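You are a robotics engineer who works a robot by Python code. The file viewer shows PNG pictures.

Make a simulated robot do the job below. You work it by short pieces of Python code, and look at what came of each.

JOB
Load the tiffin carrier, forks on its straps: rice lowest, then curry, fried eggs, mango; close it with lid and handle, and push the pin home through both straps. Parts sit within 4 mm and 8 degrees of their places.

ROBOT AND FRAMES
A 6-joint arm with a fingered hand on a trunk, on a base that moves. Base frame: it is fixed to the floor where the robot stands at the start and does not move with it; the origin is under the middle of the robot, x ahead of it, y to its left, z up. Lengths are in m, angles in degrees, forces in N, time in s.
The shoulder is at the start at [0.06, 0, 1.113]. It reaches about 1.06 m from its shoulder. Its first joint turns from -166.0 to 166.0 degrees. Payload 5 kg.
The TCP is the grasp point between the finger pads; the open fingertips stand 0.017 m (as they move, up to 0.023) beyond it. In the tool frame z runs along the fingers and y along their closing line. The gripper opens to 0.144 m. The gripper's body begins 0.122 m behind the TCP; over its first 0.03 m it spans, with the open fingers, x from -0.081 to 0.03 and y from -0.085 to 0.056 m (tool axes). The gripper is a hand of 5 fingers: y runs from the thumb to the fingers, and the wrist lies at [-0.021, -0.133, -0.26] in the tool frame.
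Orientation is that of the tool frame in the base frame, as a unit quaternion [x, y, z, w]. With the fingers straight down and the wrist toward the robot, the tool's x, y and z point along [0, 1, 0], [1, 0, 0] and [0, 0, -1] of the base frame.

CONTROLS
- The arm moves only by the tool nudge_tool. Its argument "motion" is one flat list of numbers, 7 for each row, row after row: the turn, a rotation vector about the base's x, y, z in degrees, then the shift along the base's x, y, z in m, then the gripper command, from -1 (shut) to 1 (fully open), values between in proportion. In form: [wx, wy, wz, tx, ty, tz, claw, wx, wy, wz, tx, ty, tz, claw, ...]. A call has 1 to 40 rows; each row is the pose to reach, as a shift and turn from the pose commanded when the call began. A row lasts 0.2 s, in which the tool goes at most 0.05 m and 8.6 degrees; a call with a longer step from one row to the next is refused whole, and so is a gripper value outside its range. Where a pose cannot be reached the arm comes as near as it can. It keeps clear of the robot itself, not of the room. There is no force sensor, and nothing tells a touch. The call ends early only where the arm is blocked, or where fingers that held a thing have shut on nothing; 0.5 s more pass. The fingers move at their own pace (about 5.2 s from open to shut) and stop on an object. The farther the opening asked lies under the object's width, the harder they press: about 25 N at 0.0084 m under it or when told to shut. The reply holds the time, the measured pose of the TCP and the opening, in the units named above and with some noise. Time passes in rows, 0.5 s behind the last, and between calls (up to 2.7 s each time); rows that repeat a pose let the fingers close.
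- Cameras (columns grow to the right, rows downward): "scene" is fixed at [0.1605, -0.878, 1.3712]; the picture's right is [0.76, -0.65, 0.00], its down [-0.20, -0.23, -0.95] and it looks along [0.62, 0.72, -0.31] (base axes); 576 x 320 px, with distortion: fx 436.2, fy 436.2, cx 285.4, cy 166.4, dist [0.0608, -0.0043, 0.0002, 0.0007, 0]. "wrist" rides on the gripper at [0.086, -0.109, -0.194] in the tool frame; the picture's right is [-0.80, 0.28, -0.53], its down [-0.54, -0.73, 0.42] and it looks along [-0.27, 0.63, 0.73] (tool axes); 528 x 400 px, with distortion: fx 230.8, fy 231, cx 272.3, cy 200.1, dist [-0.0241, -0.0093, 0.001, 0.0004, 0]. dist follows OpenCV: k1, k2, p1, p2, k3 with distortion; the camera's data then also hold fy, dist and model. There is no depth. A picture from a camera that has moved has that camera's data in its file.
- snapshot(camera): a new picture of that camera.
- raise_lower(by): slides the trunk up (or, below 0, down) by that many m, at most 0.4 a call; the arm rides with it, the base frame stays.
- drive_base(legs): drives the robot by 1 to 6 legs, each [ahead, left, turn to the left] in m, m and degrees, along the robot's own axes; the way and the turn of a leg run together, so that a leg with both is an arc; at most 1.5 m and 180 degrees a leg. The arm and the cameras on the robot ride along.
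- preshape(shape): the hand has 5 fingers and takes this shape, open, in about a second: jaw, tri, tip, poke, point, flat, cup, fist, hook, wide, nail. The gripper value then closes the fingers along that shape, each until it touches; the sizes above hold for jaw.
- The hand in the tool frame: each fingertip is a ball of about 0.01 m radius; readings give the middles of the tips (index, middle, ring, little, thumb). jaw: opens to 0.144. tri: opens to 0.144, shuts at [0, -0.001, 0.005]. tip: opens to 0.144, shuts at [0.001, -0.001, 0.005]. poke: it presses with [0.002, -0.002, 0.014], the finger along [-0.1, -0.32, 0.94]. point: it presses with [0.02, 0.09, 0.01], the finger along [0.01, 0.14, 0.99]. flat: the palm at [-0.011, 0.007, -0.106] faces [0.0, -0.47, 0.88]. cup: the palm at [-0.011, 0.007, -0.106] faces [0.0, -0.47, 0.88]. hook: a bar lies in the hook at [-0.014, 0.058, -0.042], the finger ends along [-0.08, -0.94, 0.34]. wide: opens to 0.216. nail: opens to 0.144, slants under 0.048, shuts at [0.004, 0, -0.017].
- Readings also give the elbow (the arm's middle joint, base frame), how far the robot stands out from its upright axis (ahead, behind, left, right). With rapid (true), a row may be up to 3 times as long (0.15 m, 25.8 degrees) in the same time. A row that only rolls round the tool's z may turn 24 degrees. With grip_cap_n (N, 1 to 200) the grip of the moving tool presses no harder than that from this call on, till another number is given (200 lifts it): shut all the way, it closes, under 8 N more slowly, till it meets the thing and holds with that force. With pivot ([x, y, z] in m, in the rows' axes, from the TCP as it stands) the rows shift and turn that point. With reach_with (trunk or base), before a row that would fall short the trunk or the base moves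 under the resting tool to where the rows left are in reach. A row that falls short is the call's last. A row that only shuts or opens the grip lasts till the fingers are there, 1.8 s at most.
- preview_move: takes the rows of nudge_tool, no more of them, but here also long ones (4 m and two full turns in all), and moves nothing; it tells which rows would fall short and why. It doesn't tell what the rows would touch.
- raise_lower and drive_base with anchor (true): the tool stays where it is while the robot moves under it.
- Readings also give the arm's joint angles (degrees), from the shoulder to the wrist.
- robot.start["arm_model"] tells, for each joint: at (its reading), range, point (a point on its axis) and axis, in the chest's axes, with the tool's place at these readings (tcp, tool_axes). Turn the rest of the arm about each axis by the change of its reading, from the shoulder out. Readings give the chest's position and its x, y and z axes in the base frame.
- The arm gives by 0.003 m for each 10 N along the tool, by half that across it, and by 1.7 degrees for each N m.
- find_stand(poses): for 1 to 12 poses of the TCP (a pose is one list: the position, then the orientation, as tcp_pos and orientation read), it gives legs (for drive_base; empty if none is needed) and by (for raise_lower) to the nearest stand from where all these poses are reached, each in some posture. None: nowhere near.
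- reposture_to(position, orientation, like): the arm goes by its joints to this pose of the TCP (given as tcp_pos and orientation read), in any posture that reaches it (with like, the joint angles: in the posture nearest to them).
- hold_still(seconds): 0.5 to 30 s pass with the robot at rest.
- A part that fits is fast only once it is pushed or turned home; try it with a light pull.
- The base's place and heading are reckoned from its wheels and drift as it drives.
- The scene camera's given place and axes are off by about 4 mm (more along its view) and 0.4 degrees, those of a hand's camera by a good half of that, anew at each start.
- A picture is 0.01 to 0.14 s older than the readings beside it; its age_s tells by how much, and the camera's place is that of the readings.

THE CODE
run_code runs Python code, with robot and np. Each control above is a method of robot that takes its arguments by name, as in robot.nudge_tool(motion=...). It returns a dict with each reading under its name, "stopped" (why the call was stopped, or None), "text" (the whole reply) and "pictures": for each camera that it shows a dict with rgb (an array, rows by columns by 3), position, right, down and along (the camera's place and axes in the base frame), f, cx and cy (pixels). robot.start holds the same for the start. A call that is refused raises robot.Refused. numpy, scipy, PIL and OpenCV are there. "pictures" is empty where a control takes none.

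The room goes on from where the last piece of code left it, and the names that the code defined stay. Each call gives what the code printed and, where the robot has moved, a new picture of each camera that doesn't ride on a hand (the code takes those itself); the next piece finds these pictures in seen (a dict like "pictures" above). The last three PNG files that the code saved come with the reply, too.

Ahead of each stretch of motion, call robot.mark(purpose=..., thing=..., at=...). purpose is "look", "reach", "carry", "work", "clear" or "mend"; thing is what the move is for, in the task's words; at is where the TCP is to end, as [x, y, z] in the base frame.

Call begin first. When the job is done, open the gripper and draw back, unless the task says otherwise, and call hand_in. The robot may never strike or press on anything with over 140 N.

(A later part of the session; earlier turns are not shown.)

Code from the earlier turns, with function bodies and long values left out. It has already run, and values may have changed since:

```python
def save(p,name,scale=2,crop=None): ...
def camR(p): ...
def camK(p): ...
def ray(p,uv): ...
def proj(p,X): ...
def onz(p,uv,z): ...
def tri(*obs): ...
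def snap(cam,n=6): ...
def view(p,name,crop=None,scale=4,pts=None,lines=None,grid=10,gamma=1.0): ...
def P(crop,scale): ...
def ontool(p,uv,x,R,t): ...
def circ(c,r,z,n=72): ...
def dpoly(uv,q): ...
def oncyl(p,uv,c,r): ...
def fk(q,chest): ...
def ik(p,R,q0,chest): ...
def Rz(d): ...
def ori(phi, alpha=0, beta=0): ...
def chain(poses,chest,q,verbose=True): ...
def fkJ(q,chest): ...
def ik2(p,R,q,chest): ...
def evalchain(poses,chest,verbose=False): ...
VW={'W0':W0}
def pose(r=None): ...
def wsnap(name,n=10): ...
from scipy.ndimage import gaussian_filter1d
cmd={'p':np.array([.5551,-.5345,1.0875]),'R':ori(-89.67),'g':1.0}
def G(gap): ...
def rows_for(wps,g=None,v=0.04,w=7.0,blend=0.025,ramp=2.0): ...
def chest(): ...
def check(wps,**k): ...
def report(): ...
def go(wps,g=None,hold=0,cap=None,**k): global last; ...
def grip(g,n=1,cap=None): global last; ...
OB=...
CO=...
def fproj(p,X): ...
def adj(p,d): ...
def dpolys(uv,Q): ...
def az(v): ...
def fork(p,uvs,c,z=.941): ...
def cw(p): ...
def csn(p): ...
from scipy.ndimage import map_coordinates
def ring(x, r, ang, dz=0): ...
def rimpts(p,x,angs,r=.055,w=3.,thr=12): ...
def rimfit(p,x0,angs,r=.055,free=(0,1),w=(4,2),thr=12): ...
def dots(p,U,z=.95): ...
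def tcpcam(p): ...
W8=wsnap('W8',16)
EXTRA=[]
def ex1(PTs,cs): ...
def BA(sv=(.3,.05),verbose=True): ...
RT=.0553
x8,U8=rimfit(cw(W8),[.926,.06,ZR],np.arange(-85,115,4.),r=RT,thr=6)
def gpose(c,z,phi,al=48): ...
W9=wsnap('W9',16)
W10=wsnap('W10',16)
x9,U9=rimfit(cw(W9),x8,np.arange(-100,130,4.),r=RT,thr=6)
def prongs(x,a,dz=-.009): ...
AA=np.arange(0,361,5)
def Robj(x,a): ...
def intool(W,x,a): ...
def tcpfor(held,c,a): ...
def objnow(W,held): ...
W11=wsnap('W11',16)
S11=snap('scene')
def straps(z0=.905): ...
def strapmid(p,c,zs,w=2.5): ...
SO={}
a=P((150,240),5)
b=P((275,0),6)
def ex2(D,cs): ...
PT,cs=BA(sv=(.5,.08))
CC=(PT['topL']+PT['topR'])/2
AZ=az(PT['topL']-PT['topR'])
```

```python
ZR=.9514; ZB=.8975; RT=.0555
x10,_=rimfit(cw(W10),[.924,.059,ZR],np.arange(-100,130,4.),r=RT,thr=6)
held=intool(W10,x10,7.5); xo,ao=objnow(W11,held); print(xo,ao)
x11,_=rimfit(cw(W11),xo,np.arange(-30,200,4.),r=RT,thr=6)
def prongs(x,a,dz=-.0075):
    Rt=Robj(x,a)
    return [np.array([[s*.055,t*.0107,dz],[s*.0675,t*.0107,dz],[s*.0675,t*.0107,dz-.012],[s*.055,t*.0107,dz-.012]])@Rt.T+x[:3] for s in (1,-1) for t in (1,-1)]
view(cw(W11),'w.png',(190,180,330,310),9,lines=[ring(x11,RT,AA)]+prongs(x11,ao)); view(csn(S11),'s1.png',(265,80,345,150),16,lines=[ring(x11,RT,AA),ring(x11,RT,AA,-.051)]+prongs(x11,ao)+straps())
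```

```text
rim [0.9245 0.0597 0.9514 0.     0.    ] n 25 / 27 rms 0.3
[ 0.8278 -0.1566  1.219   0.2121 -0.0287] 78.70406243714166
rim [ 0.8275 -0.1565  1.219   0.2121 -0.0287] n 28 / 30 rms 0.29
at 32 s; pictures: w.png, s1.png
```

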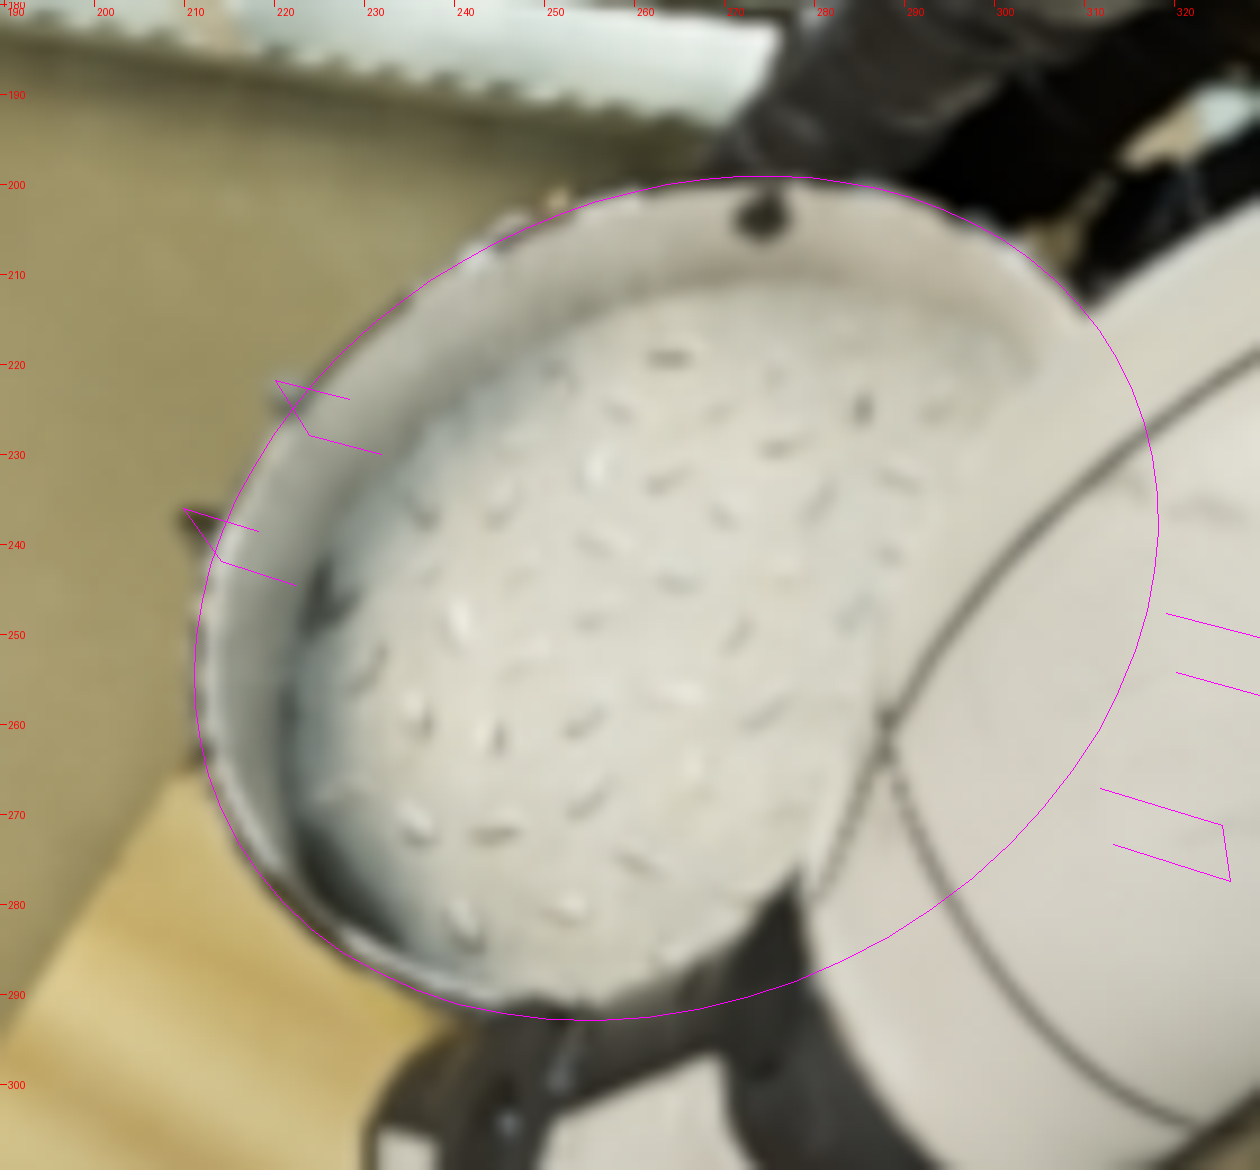

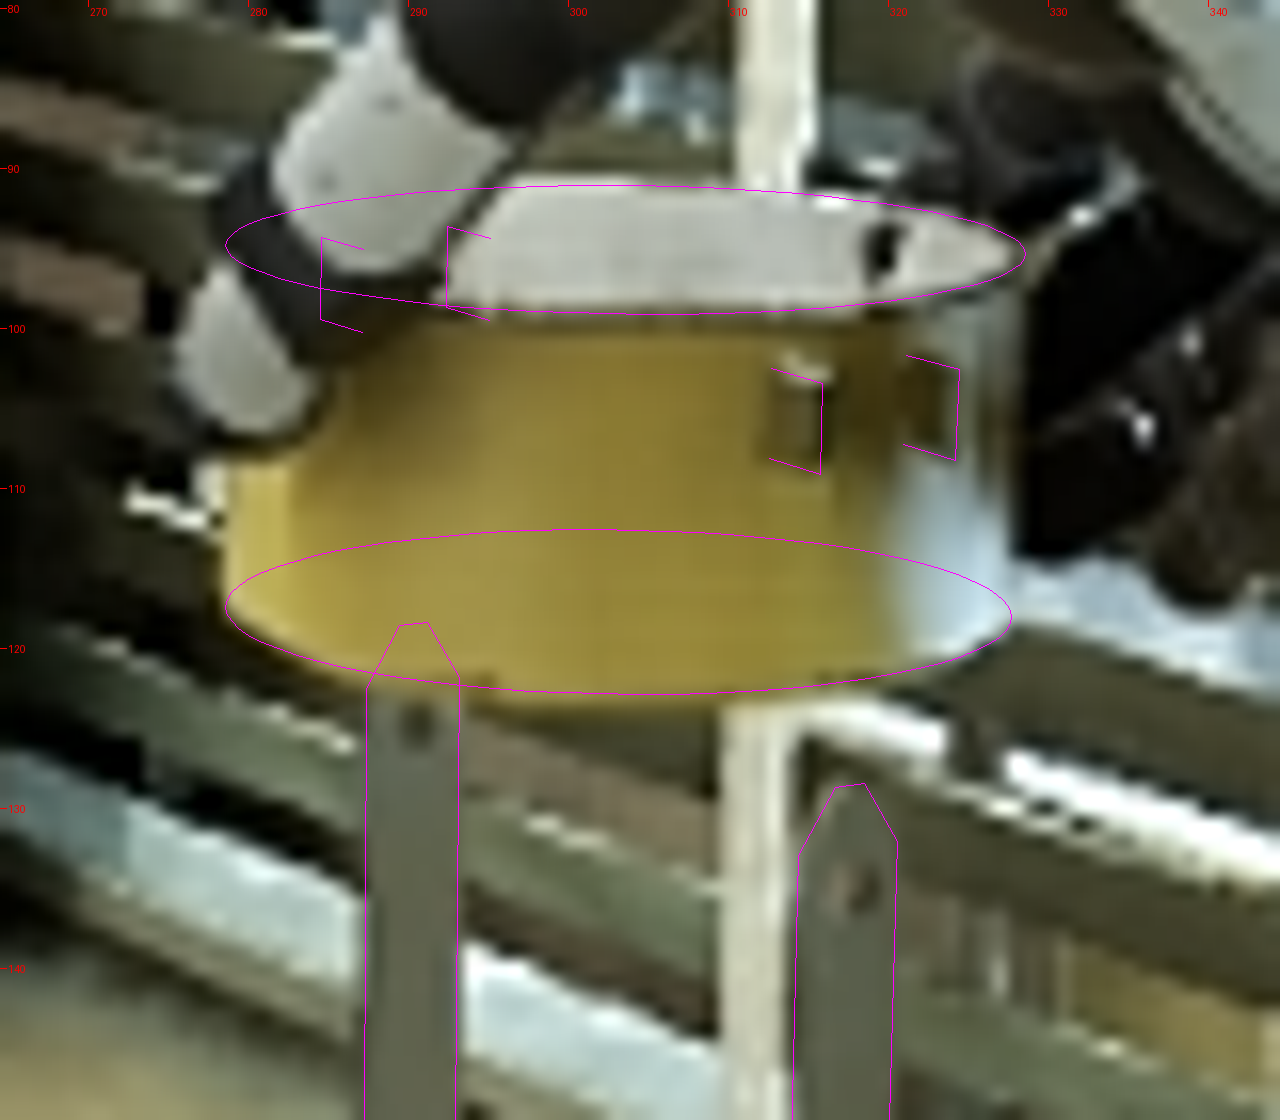

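```python
held=intool(W11,x11,ao)
def look(name,held,fit=True,crop=(180,150,380,340),sc=7,angs=np.arange(-30,200,4.)):
    W=wsnap(name,12); S=snap('scene'); xo,ao=objnow(W,held); print('obj',xo,round(ao,2),'off mm',((xo[:2]-CC[:2])*1000).round(1))
    if fit: rimfit(cw(W),xo,angs,r=RT,thr=6)
    view(cw(W),'w.png',crop,sc,lines=[ring(xo,RT,AA)]+prongs(xo,ao)+[s for s in straps(min(xo[2],1.14))])
    u=proj(csn(S),xo[:3]); view(csn(S),'s1.png',(u[0]-55,u[1]-45,u[0]+65,u[1]+55),10,lines=[ring(xo,RT,AA),ring(xo,RT,AA,-.052)]+prongs(xo,ao)+straps())
    return W,S,xo,ao
p=cmd['p']+[0,-.0012,0]
go([(p-[0,0,.004],None),(p-[0,0,.08],None)],v=.008,blend=.002)
W12,S12,xo,ao=look('W12',held)
```

```text
t 34.4 stop None tcp [ 0.8234 -0.1605  1.1334] err mm [-0.3  0.2  0.4] rot [ 0.25 -0.08 -0.27] gap 0.1067 q [30.4, -3.4, 0.0, 104.4, 36.6, 81.7, -51.7] chest 0.9728
obj [ 0.828  -0.1568  1.1399  0.3419 -0.0448] 78.71 off mm [0.7 0.8]
rim [ 0.8285 -0.1563  1.1399  0.3419 -0.0448] n 25 / 34 rms 0.42
at 34 s; pictures: scene, w.png, s1.png
```

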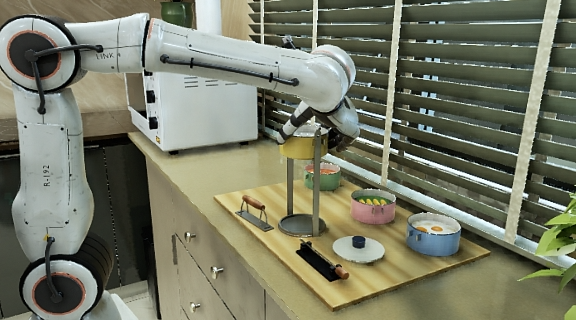

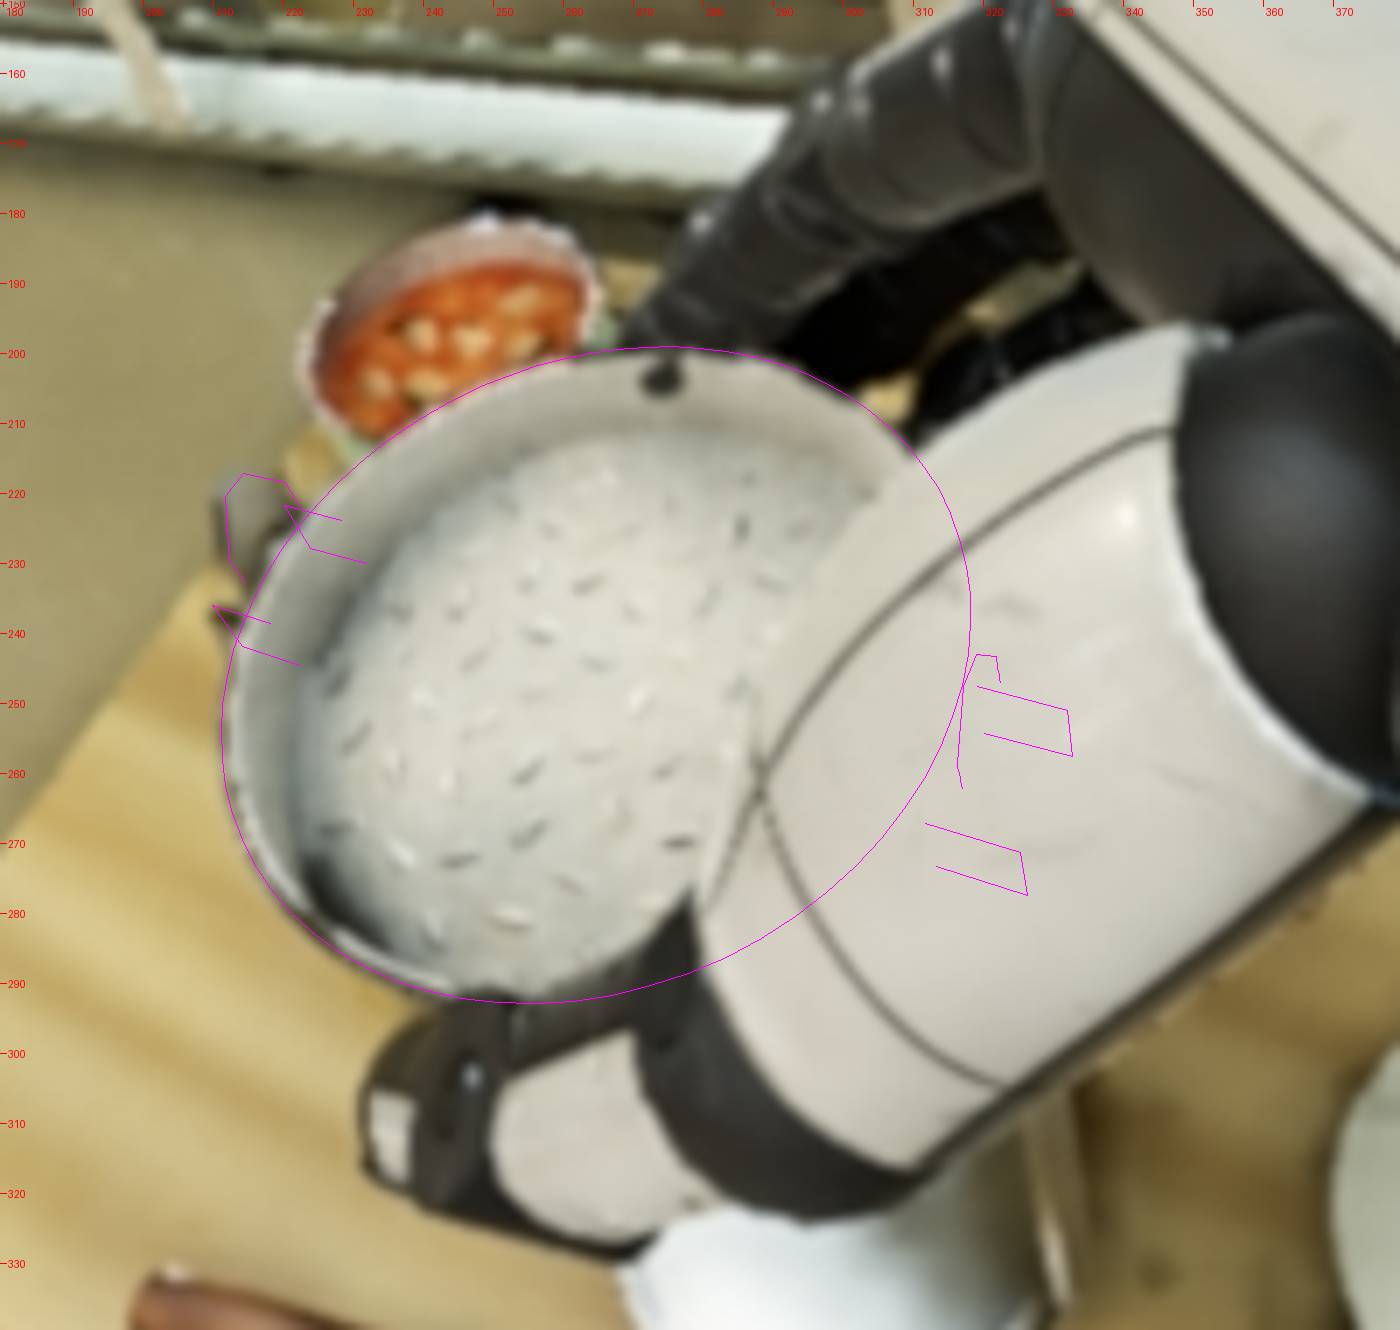

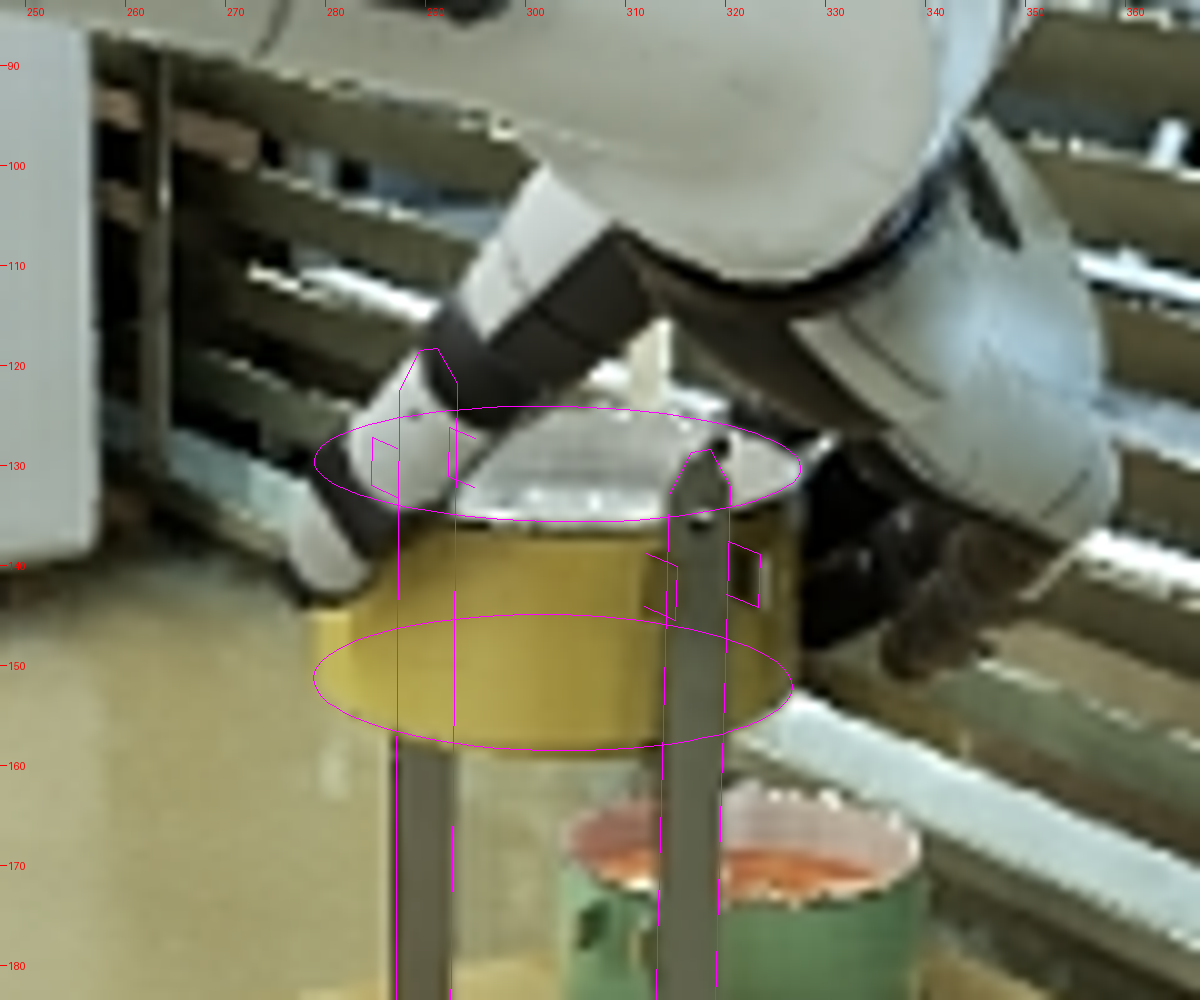

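```python
go([(cmd['p']+[-.0005,-.0003,-.075],None)],v=.012)
W13,S13,xo,ao=look('W13',held,crop=(150,100,420,340),sc=5)
view(cw(W13),'w1.png',(280,120,400,240),10,gamma=.5)
```

```text
t 37.3 stop None tcp [ 0.8232 -0.1609  1.0583] err mm [-0.   0.1  0.3] rot [ 0.25 -0.08 -0.27] gap 0.1067 q [30.5, -1.1, 0.0, 112.6, 42.7, 75.6, -59.8] chest 0.9728
obj [ 0.8266 -0.1588  1.065   0.2148 -0.0128] 78.64 off mm [-0.7 -1.1]
rim [ 0.8266 -0.159   1.065   0.2148 -0.0128] n 29 / 36 rms 0.31
at 37 s; pictures: scene, w.png, s1.png, w1.png
```

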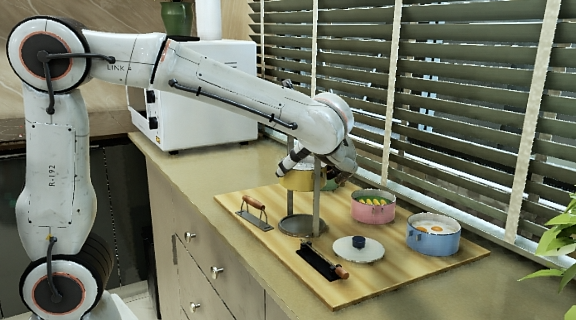

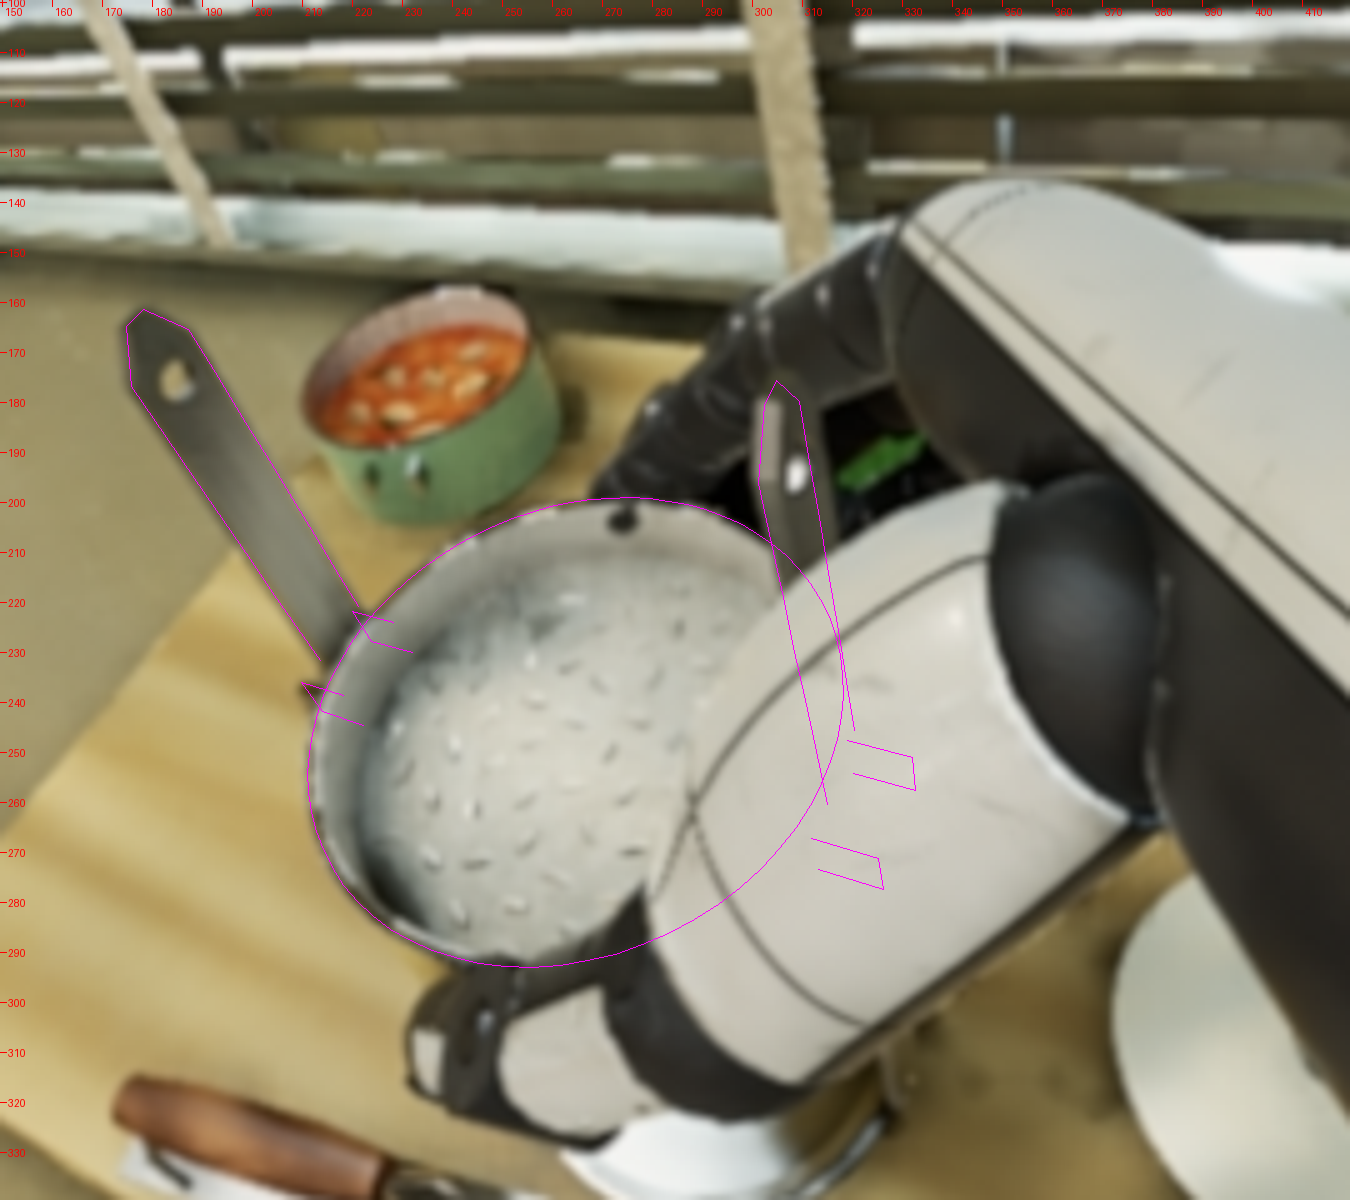

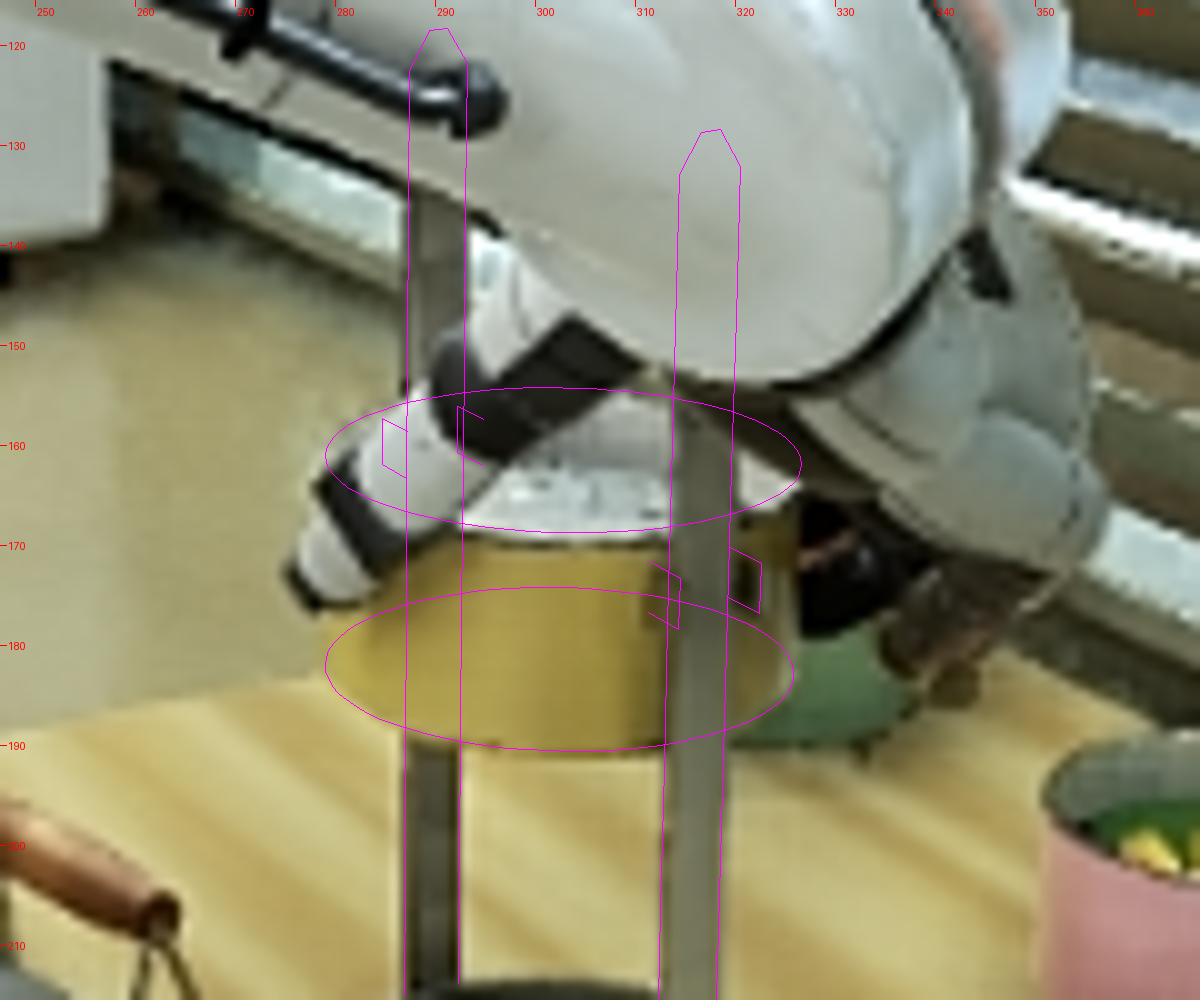

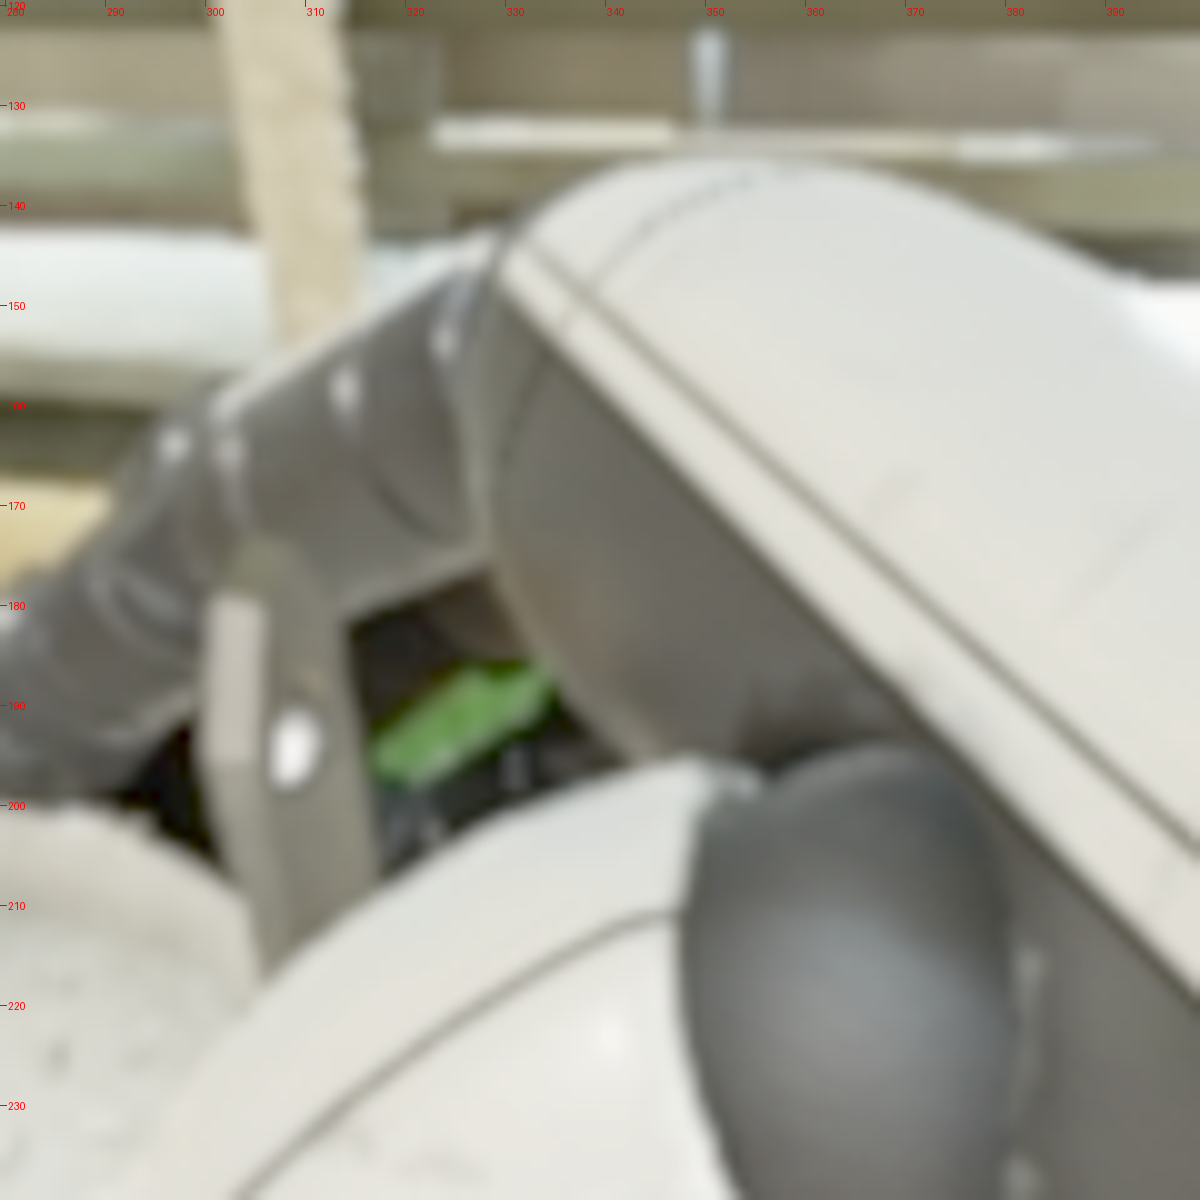

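```python
a=P((150,100),5); OB['holeL']['W13']=a(177,379); b=P((280,120),10); OB['holeR']['W13']=b(295,750)
p=cmd['p']+[.0004,.0007,0]; dz=.9555-xo[2]
go([(p+[0,0,dz+.012],None),(p+[0,0,dz],None)],v=.012,blend=.002,ramp=3)
W14,S14,xo,ao=look('W14',held,crop=(150,100,420,340),sc=5)
view(cw(W14),'w1.png',None,2.8,grid=20,lines=straps(1.0))
```

```text
t 40.2 stop None tcp [ 0.8231 -0.1609  0.9497] err mm [-0.5 -0.6  1.2] rot [ 0.17 -0.22 -0.16] gap 0.1067 q [30.4, 6.2, 0.0, 120.7, 53.2, 68.4, -73.8] chest 0.9729
obj [ 0.826  -0.1586  0.9559  0.2018 -0.0952] 78.71 off mm [-1.2 -0.9]
rim [ 0.8257 -0.1586  0.9559  0.2018 -0.0952] n 25 / 30 rms 0.24
at 40 s; pictures: scene, w.png, s1.png, w1.png
```

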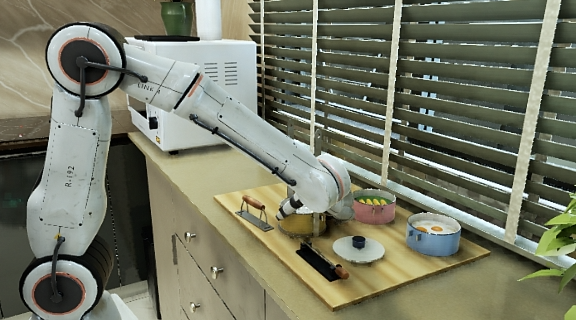

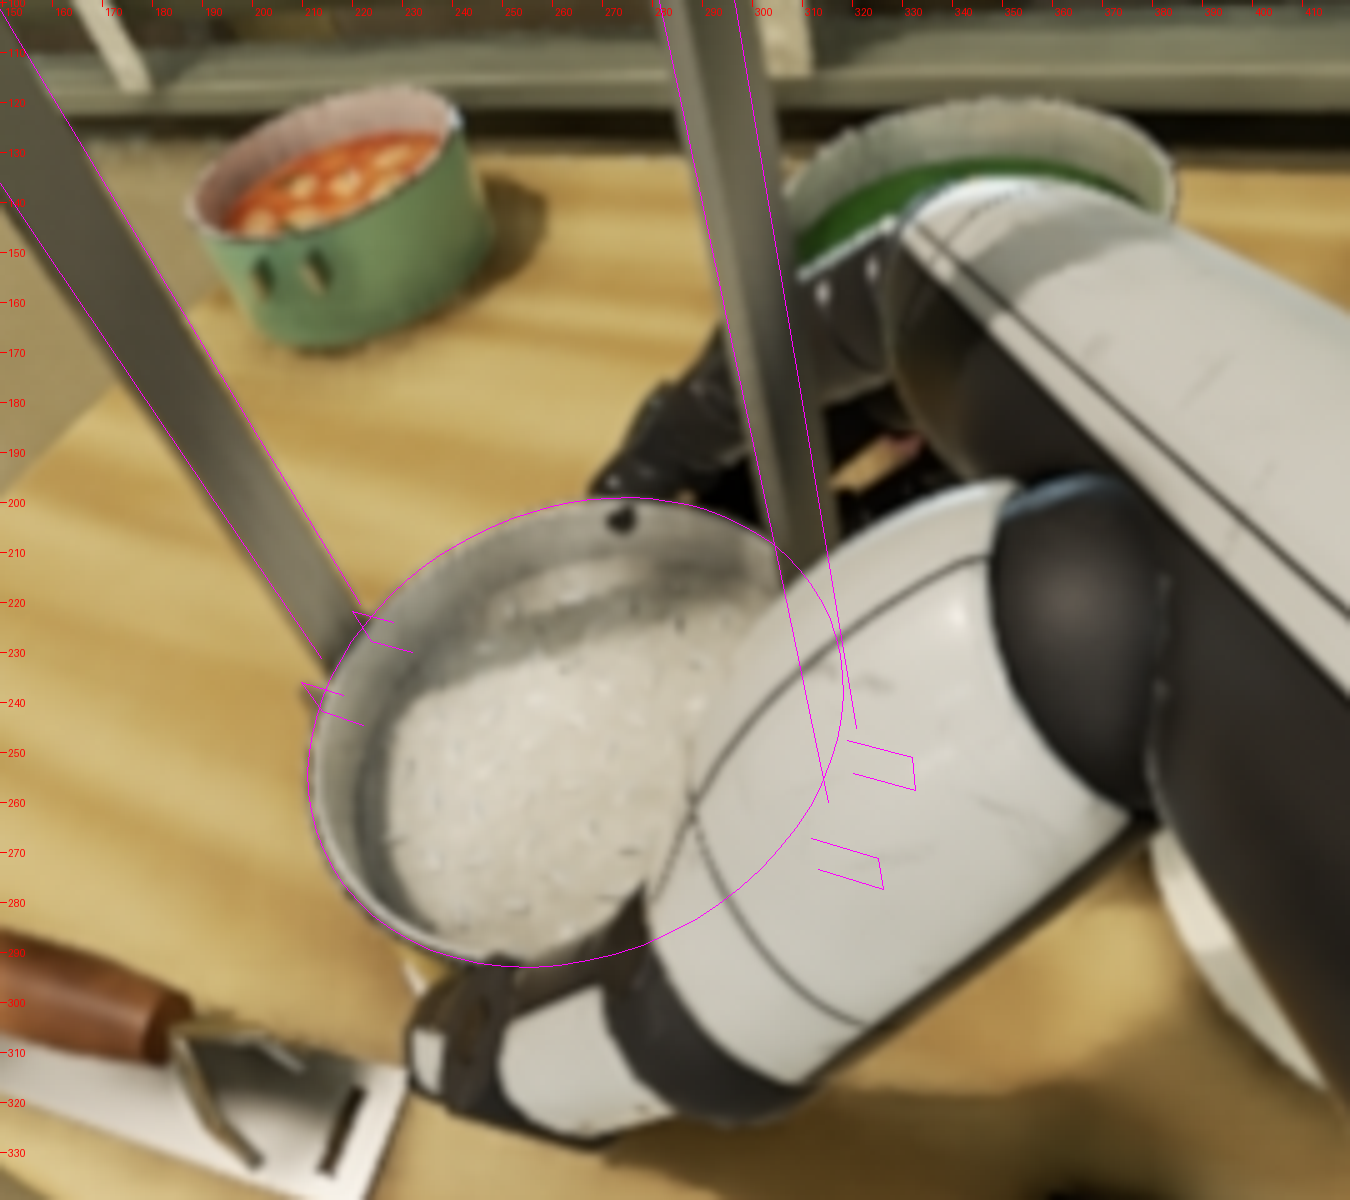

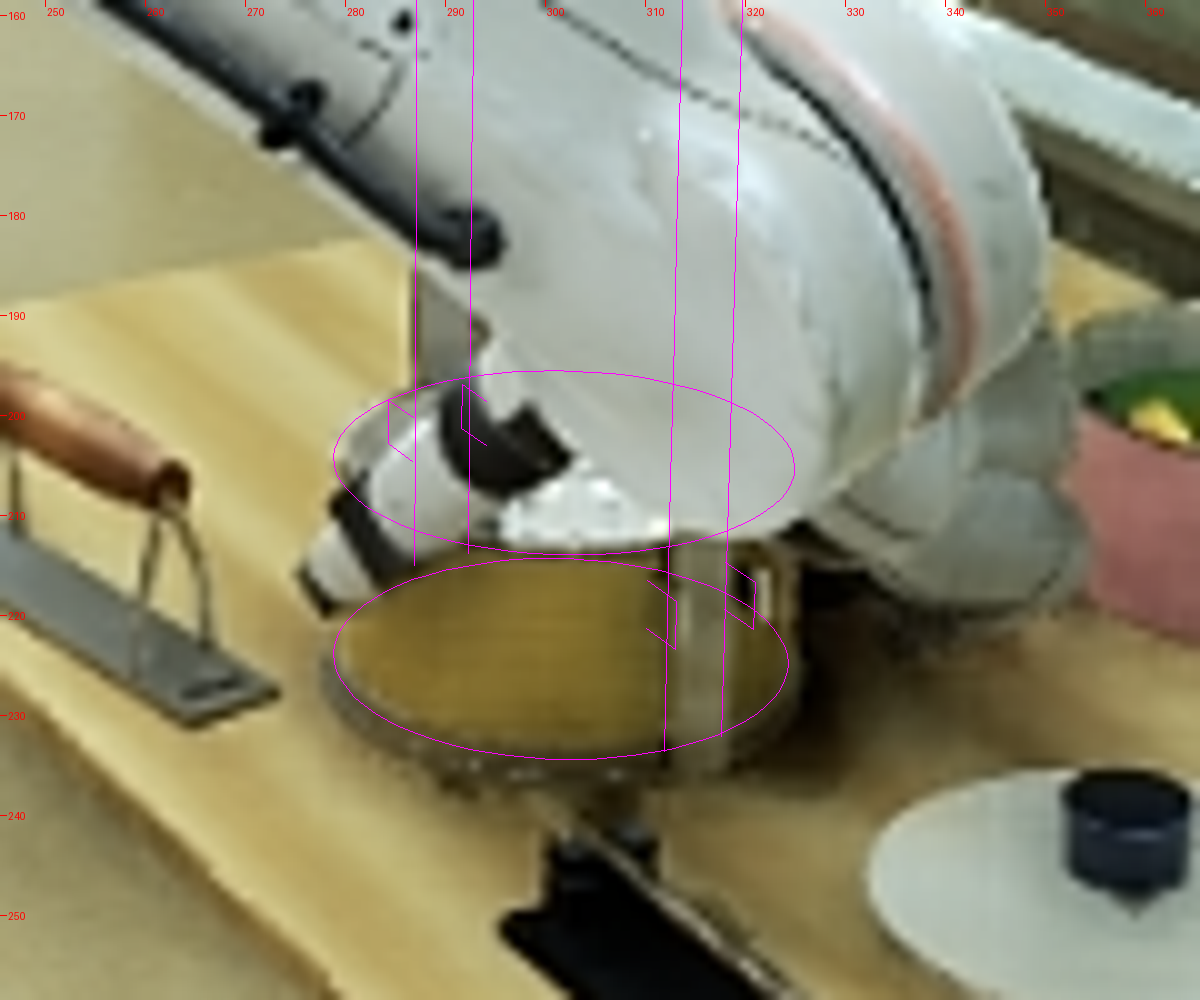

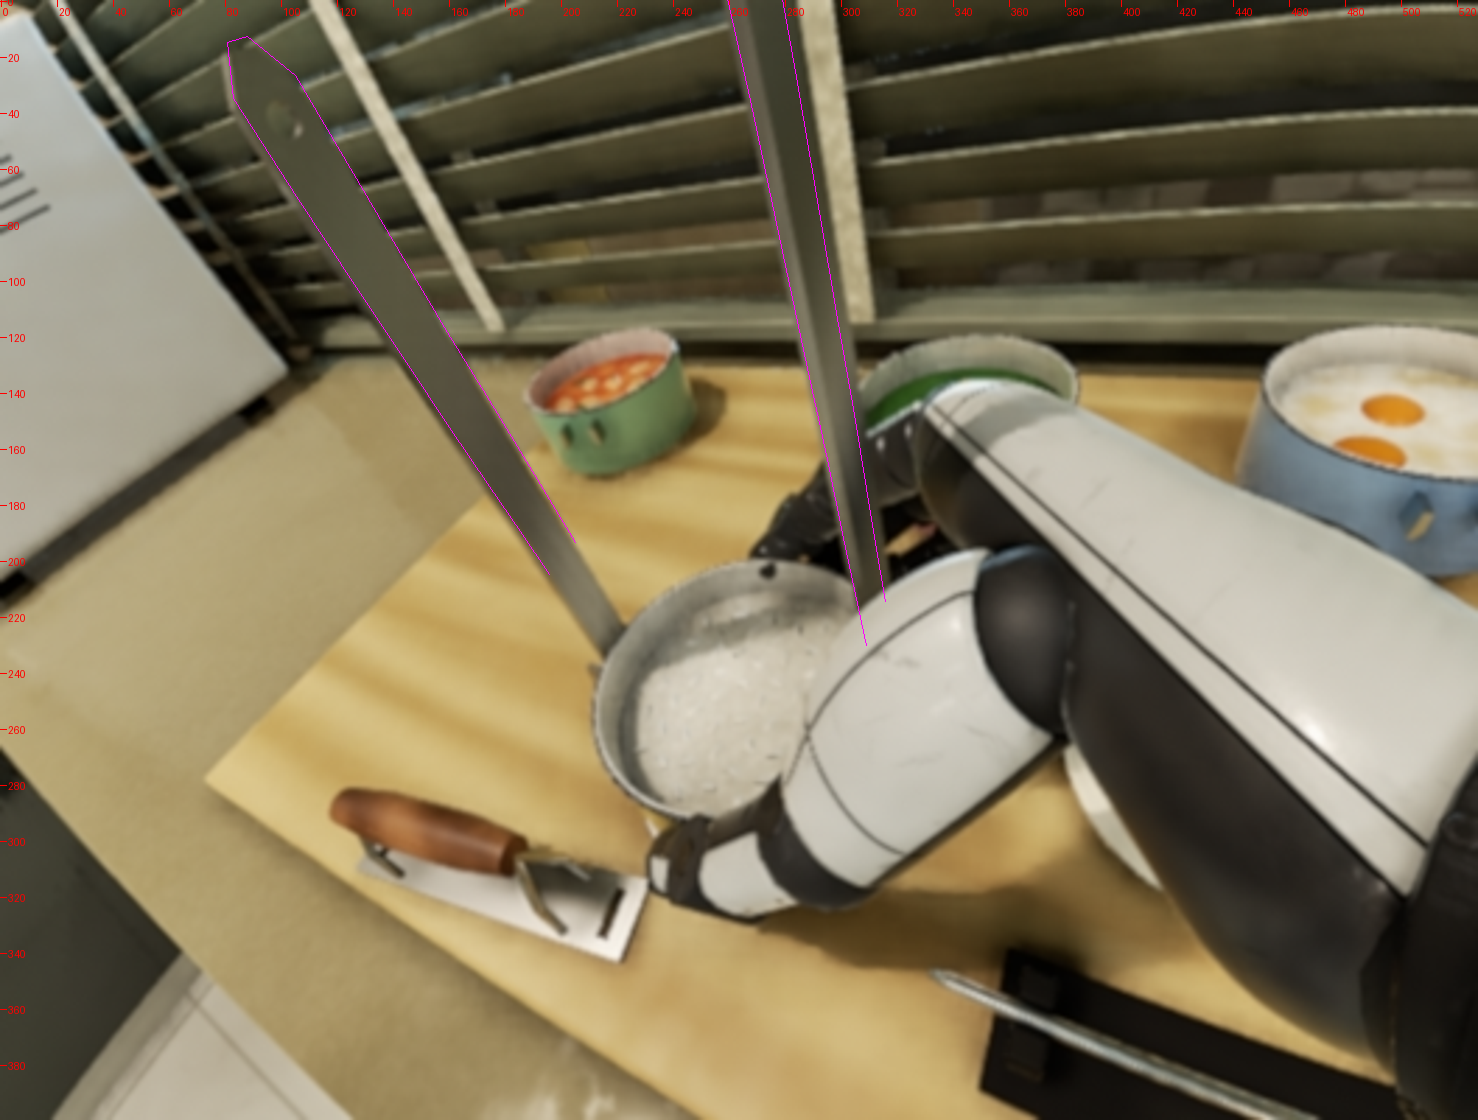

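```python
go([(cmd['p']+[.0008,.0005,-.002],None)])
W15=wsnap('W15'); xo,ao=objnow(W15,held); print(xo,ao); rimfit(cw(W15),xo,np.arange(-30,200,4.),r=RT,thr=6)
robot.mark(purpose='clear',thing='rice tin',at=(cmd['p']+[0,-.02,.27]).tolist())
grip(G(.138),1)
W16,S16,xo,ao=look('W16',held,crop=(150,100,420,340),sc=5)
```

```text
t 40.6 stop None tcp [ 0.8236 -0.161   0.9494] err mm [-0.8 -1.2  2.9] rot [ 0.17 -0.22 -0.16] gap 0.107 q [30.4, 6.3, 0.0, 120.6, 53.2, 68.3, -73.7] chest 0.9729
[ 0.828  -0.1585  0.9556  0.1738 -0.1303] 78.59980511819822
rim [ 0.8277 -0.1582  0.9556  0.1738 -0.1303] n 27 / 29 rms 0.32
t 42.1 stop None tcp [ 0.8247 -0.1608  0.9468] err mm [ 0.3 -1.   0.3] rot [ 0.25 -0.08 -0.27] gap 0.1356 q [30.3, 6.5, 0.0, 120.8, 53.5, 68.2, -73.9] chest 0.9728
[[0.0079, 0.0781, 0.0058], [-0.0159, 0.0788, 0.0058], [-0.0394, 0.0791, 0.0012], [-0.0615, 0.0769, -0.0248], [-0.001, -0.0798, 0.0023]]
obj [ 0.828  -0.1578  0.9526  0.1626 -0.1049] 78.65 off mm [ 0.7 -0.2]
rim [ 0.8286 -0.1564  0.9526  0.1626 -0.1049] n 26 / 33 rms 0.28
at 42 s; pictures: scene, w.png, s1.png
```

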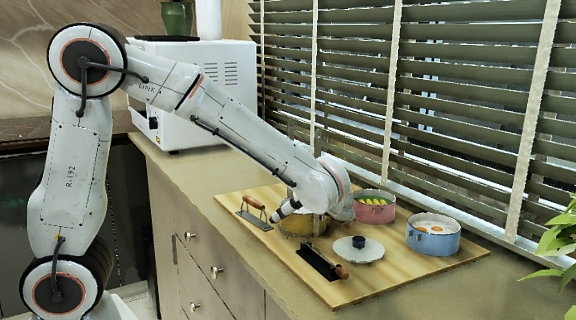

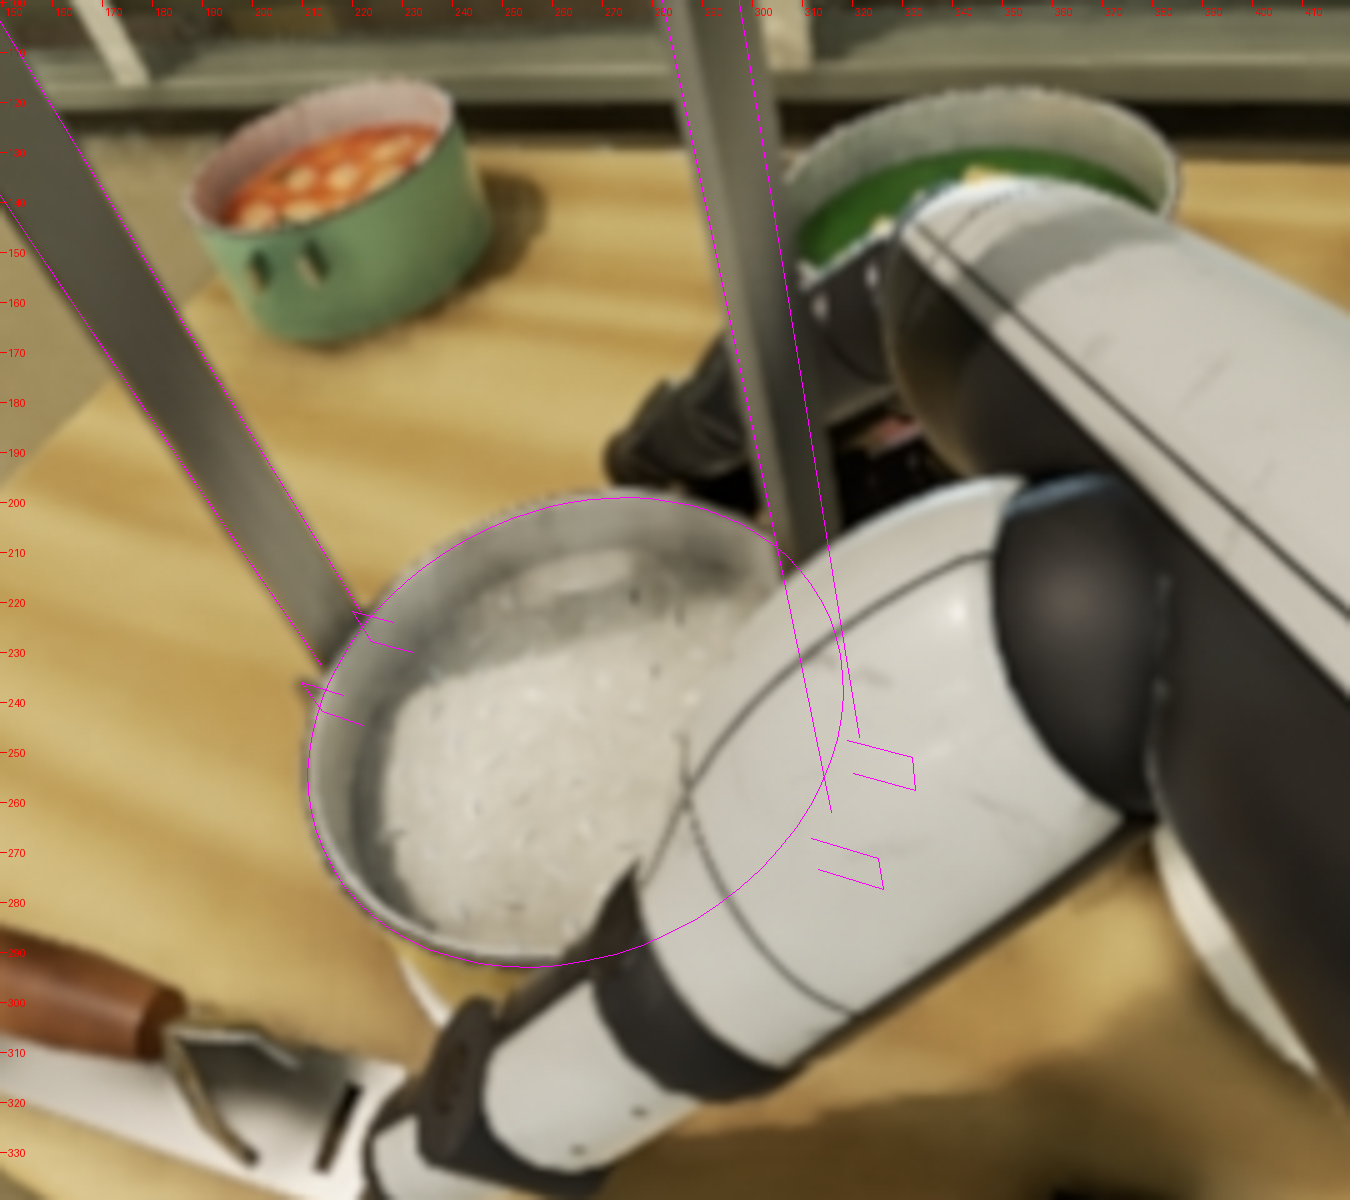

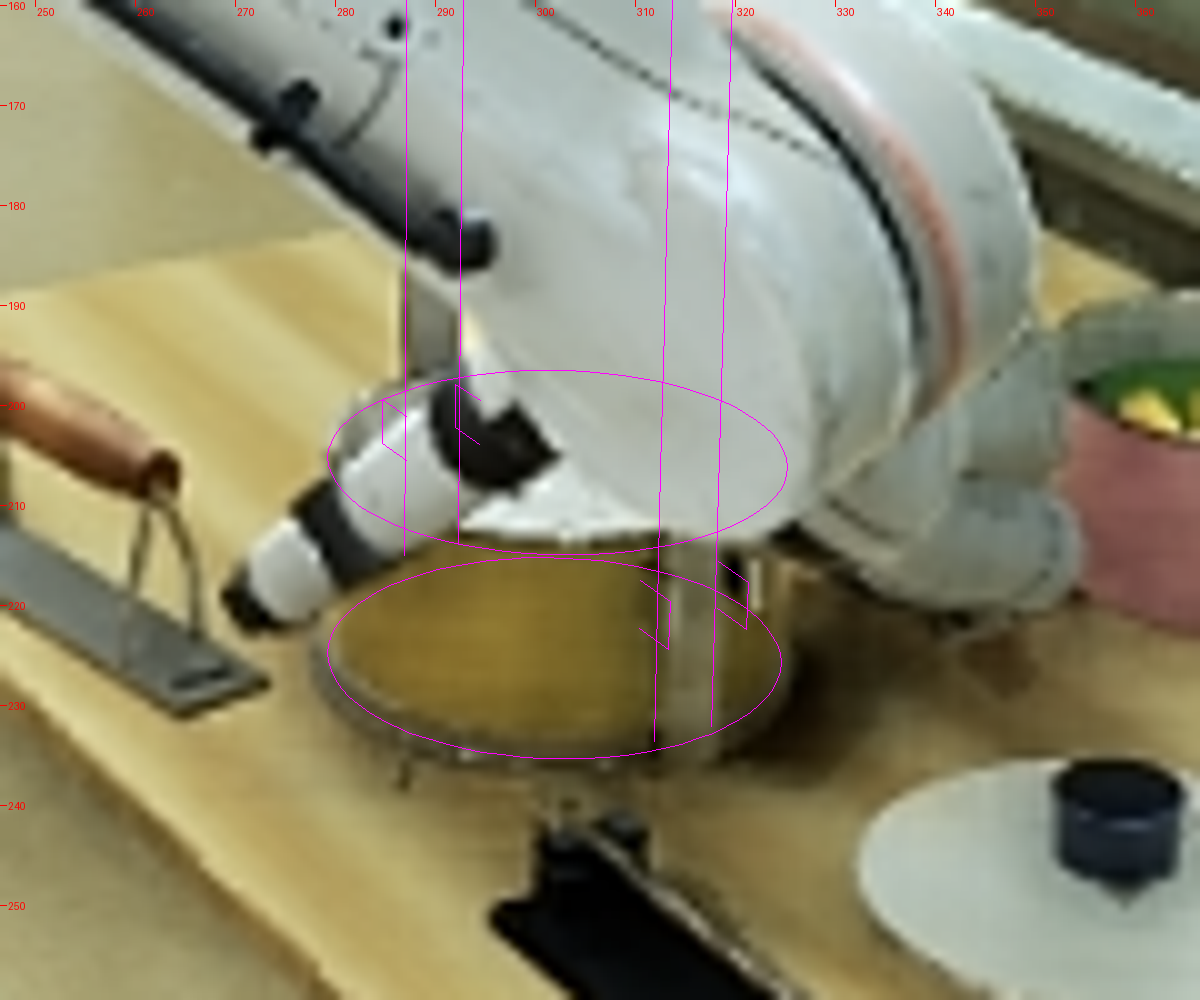

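```python
b=P((115,70),6); print(fork(cw(W8),[b(866,603),b(927,557),b(415,73)],PT['curry'],ZR-.0075))
b=P((195,175),8); print(fork(cw(W9),[b(305,180),b(365,95)],PT['curry'],ZR-.0075))
pc,Rc=gpose(PT['curry'],.9405,-162)
robot.mark(purpose='reach',thing='curry tin',at=pc.tolist())
wp=[(cmd['p']+[-.001,-.012,.06],None),(cmd['p']+[-.001,-.015,.285],None),([1.02,.0,1.235],ori(-158,48)),(pc+[-.012,-.004,.10],Rc),(pc+[-.008,-.003,.065],Rc)]
check(wp,blend=.02); go(wp,blend=.02)
W17=wsnap('W17',12)
x17,U17=rimfit(cw(W17),PT['curry'][:3],np.arange(-110,130,4.),r=RT,thr=6)
view(cw(W17),'w.png',(180,170,340,340),8,lines=[ring(x17,RT,AA)]+prongs(x17,10)); view(cw(W17),'w1.png',None,2.5,lines=straps(.96)+[circ(CC,RT,.9557)],grid=20)
```

```text
[(np.float64(179.3), np.float64(0.0685)), (np.float64(-162.0), np.float64(0.0677)), (np.float64(19.6), np.float64(0.0673))]
[(np.float64(-179.9), np.float64(0.0659)), (np.float64(-162.1), np.float64(0.0659))]
rows 25 err,dq [ 0.2079 22.8224] j5,lim,arm,cam [41.4691 27.1566  0.1452  0.1123] q [-23.  21.  91. -80.  53. 139.]
t 47.7 stop None tcp [1.0603 0.015  1.0077] err mm [ 0.4  0.5 -0.5] rot [-0.26  0.02  0.4 ] gap 0.1356 q [-23.3, 21.3, 0.0, 91.4, -80.8, 53.3, 138.7] chest 0.9732
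rim [1.0723 0.0187 0.9515 0.     0.    ] n 20 / 26 rms 0.29
at 48 s; pictures: scene, w.png, w1.png
```

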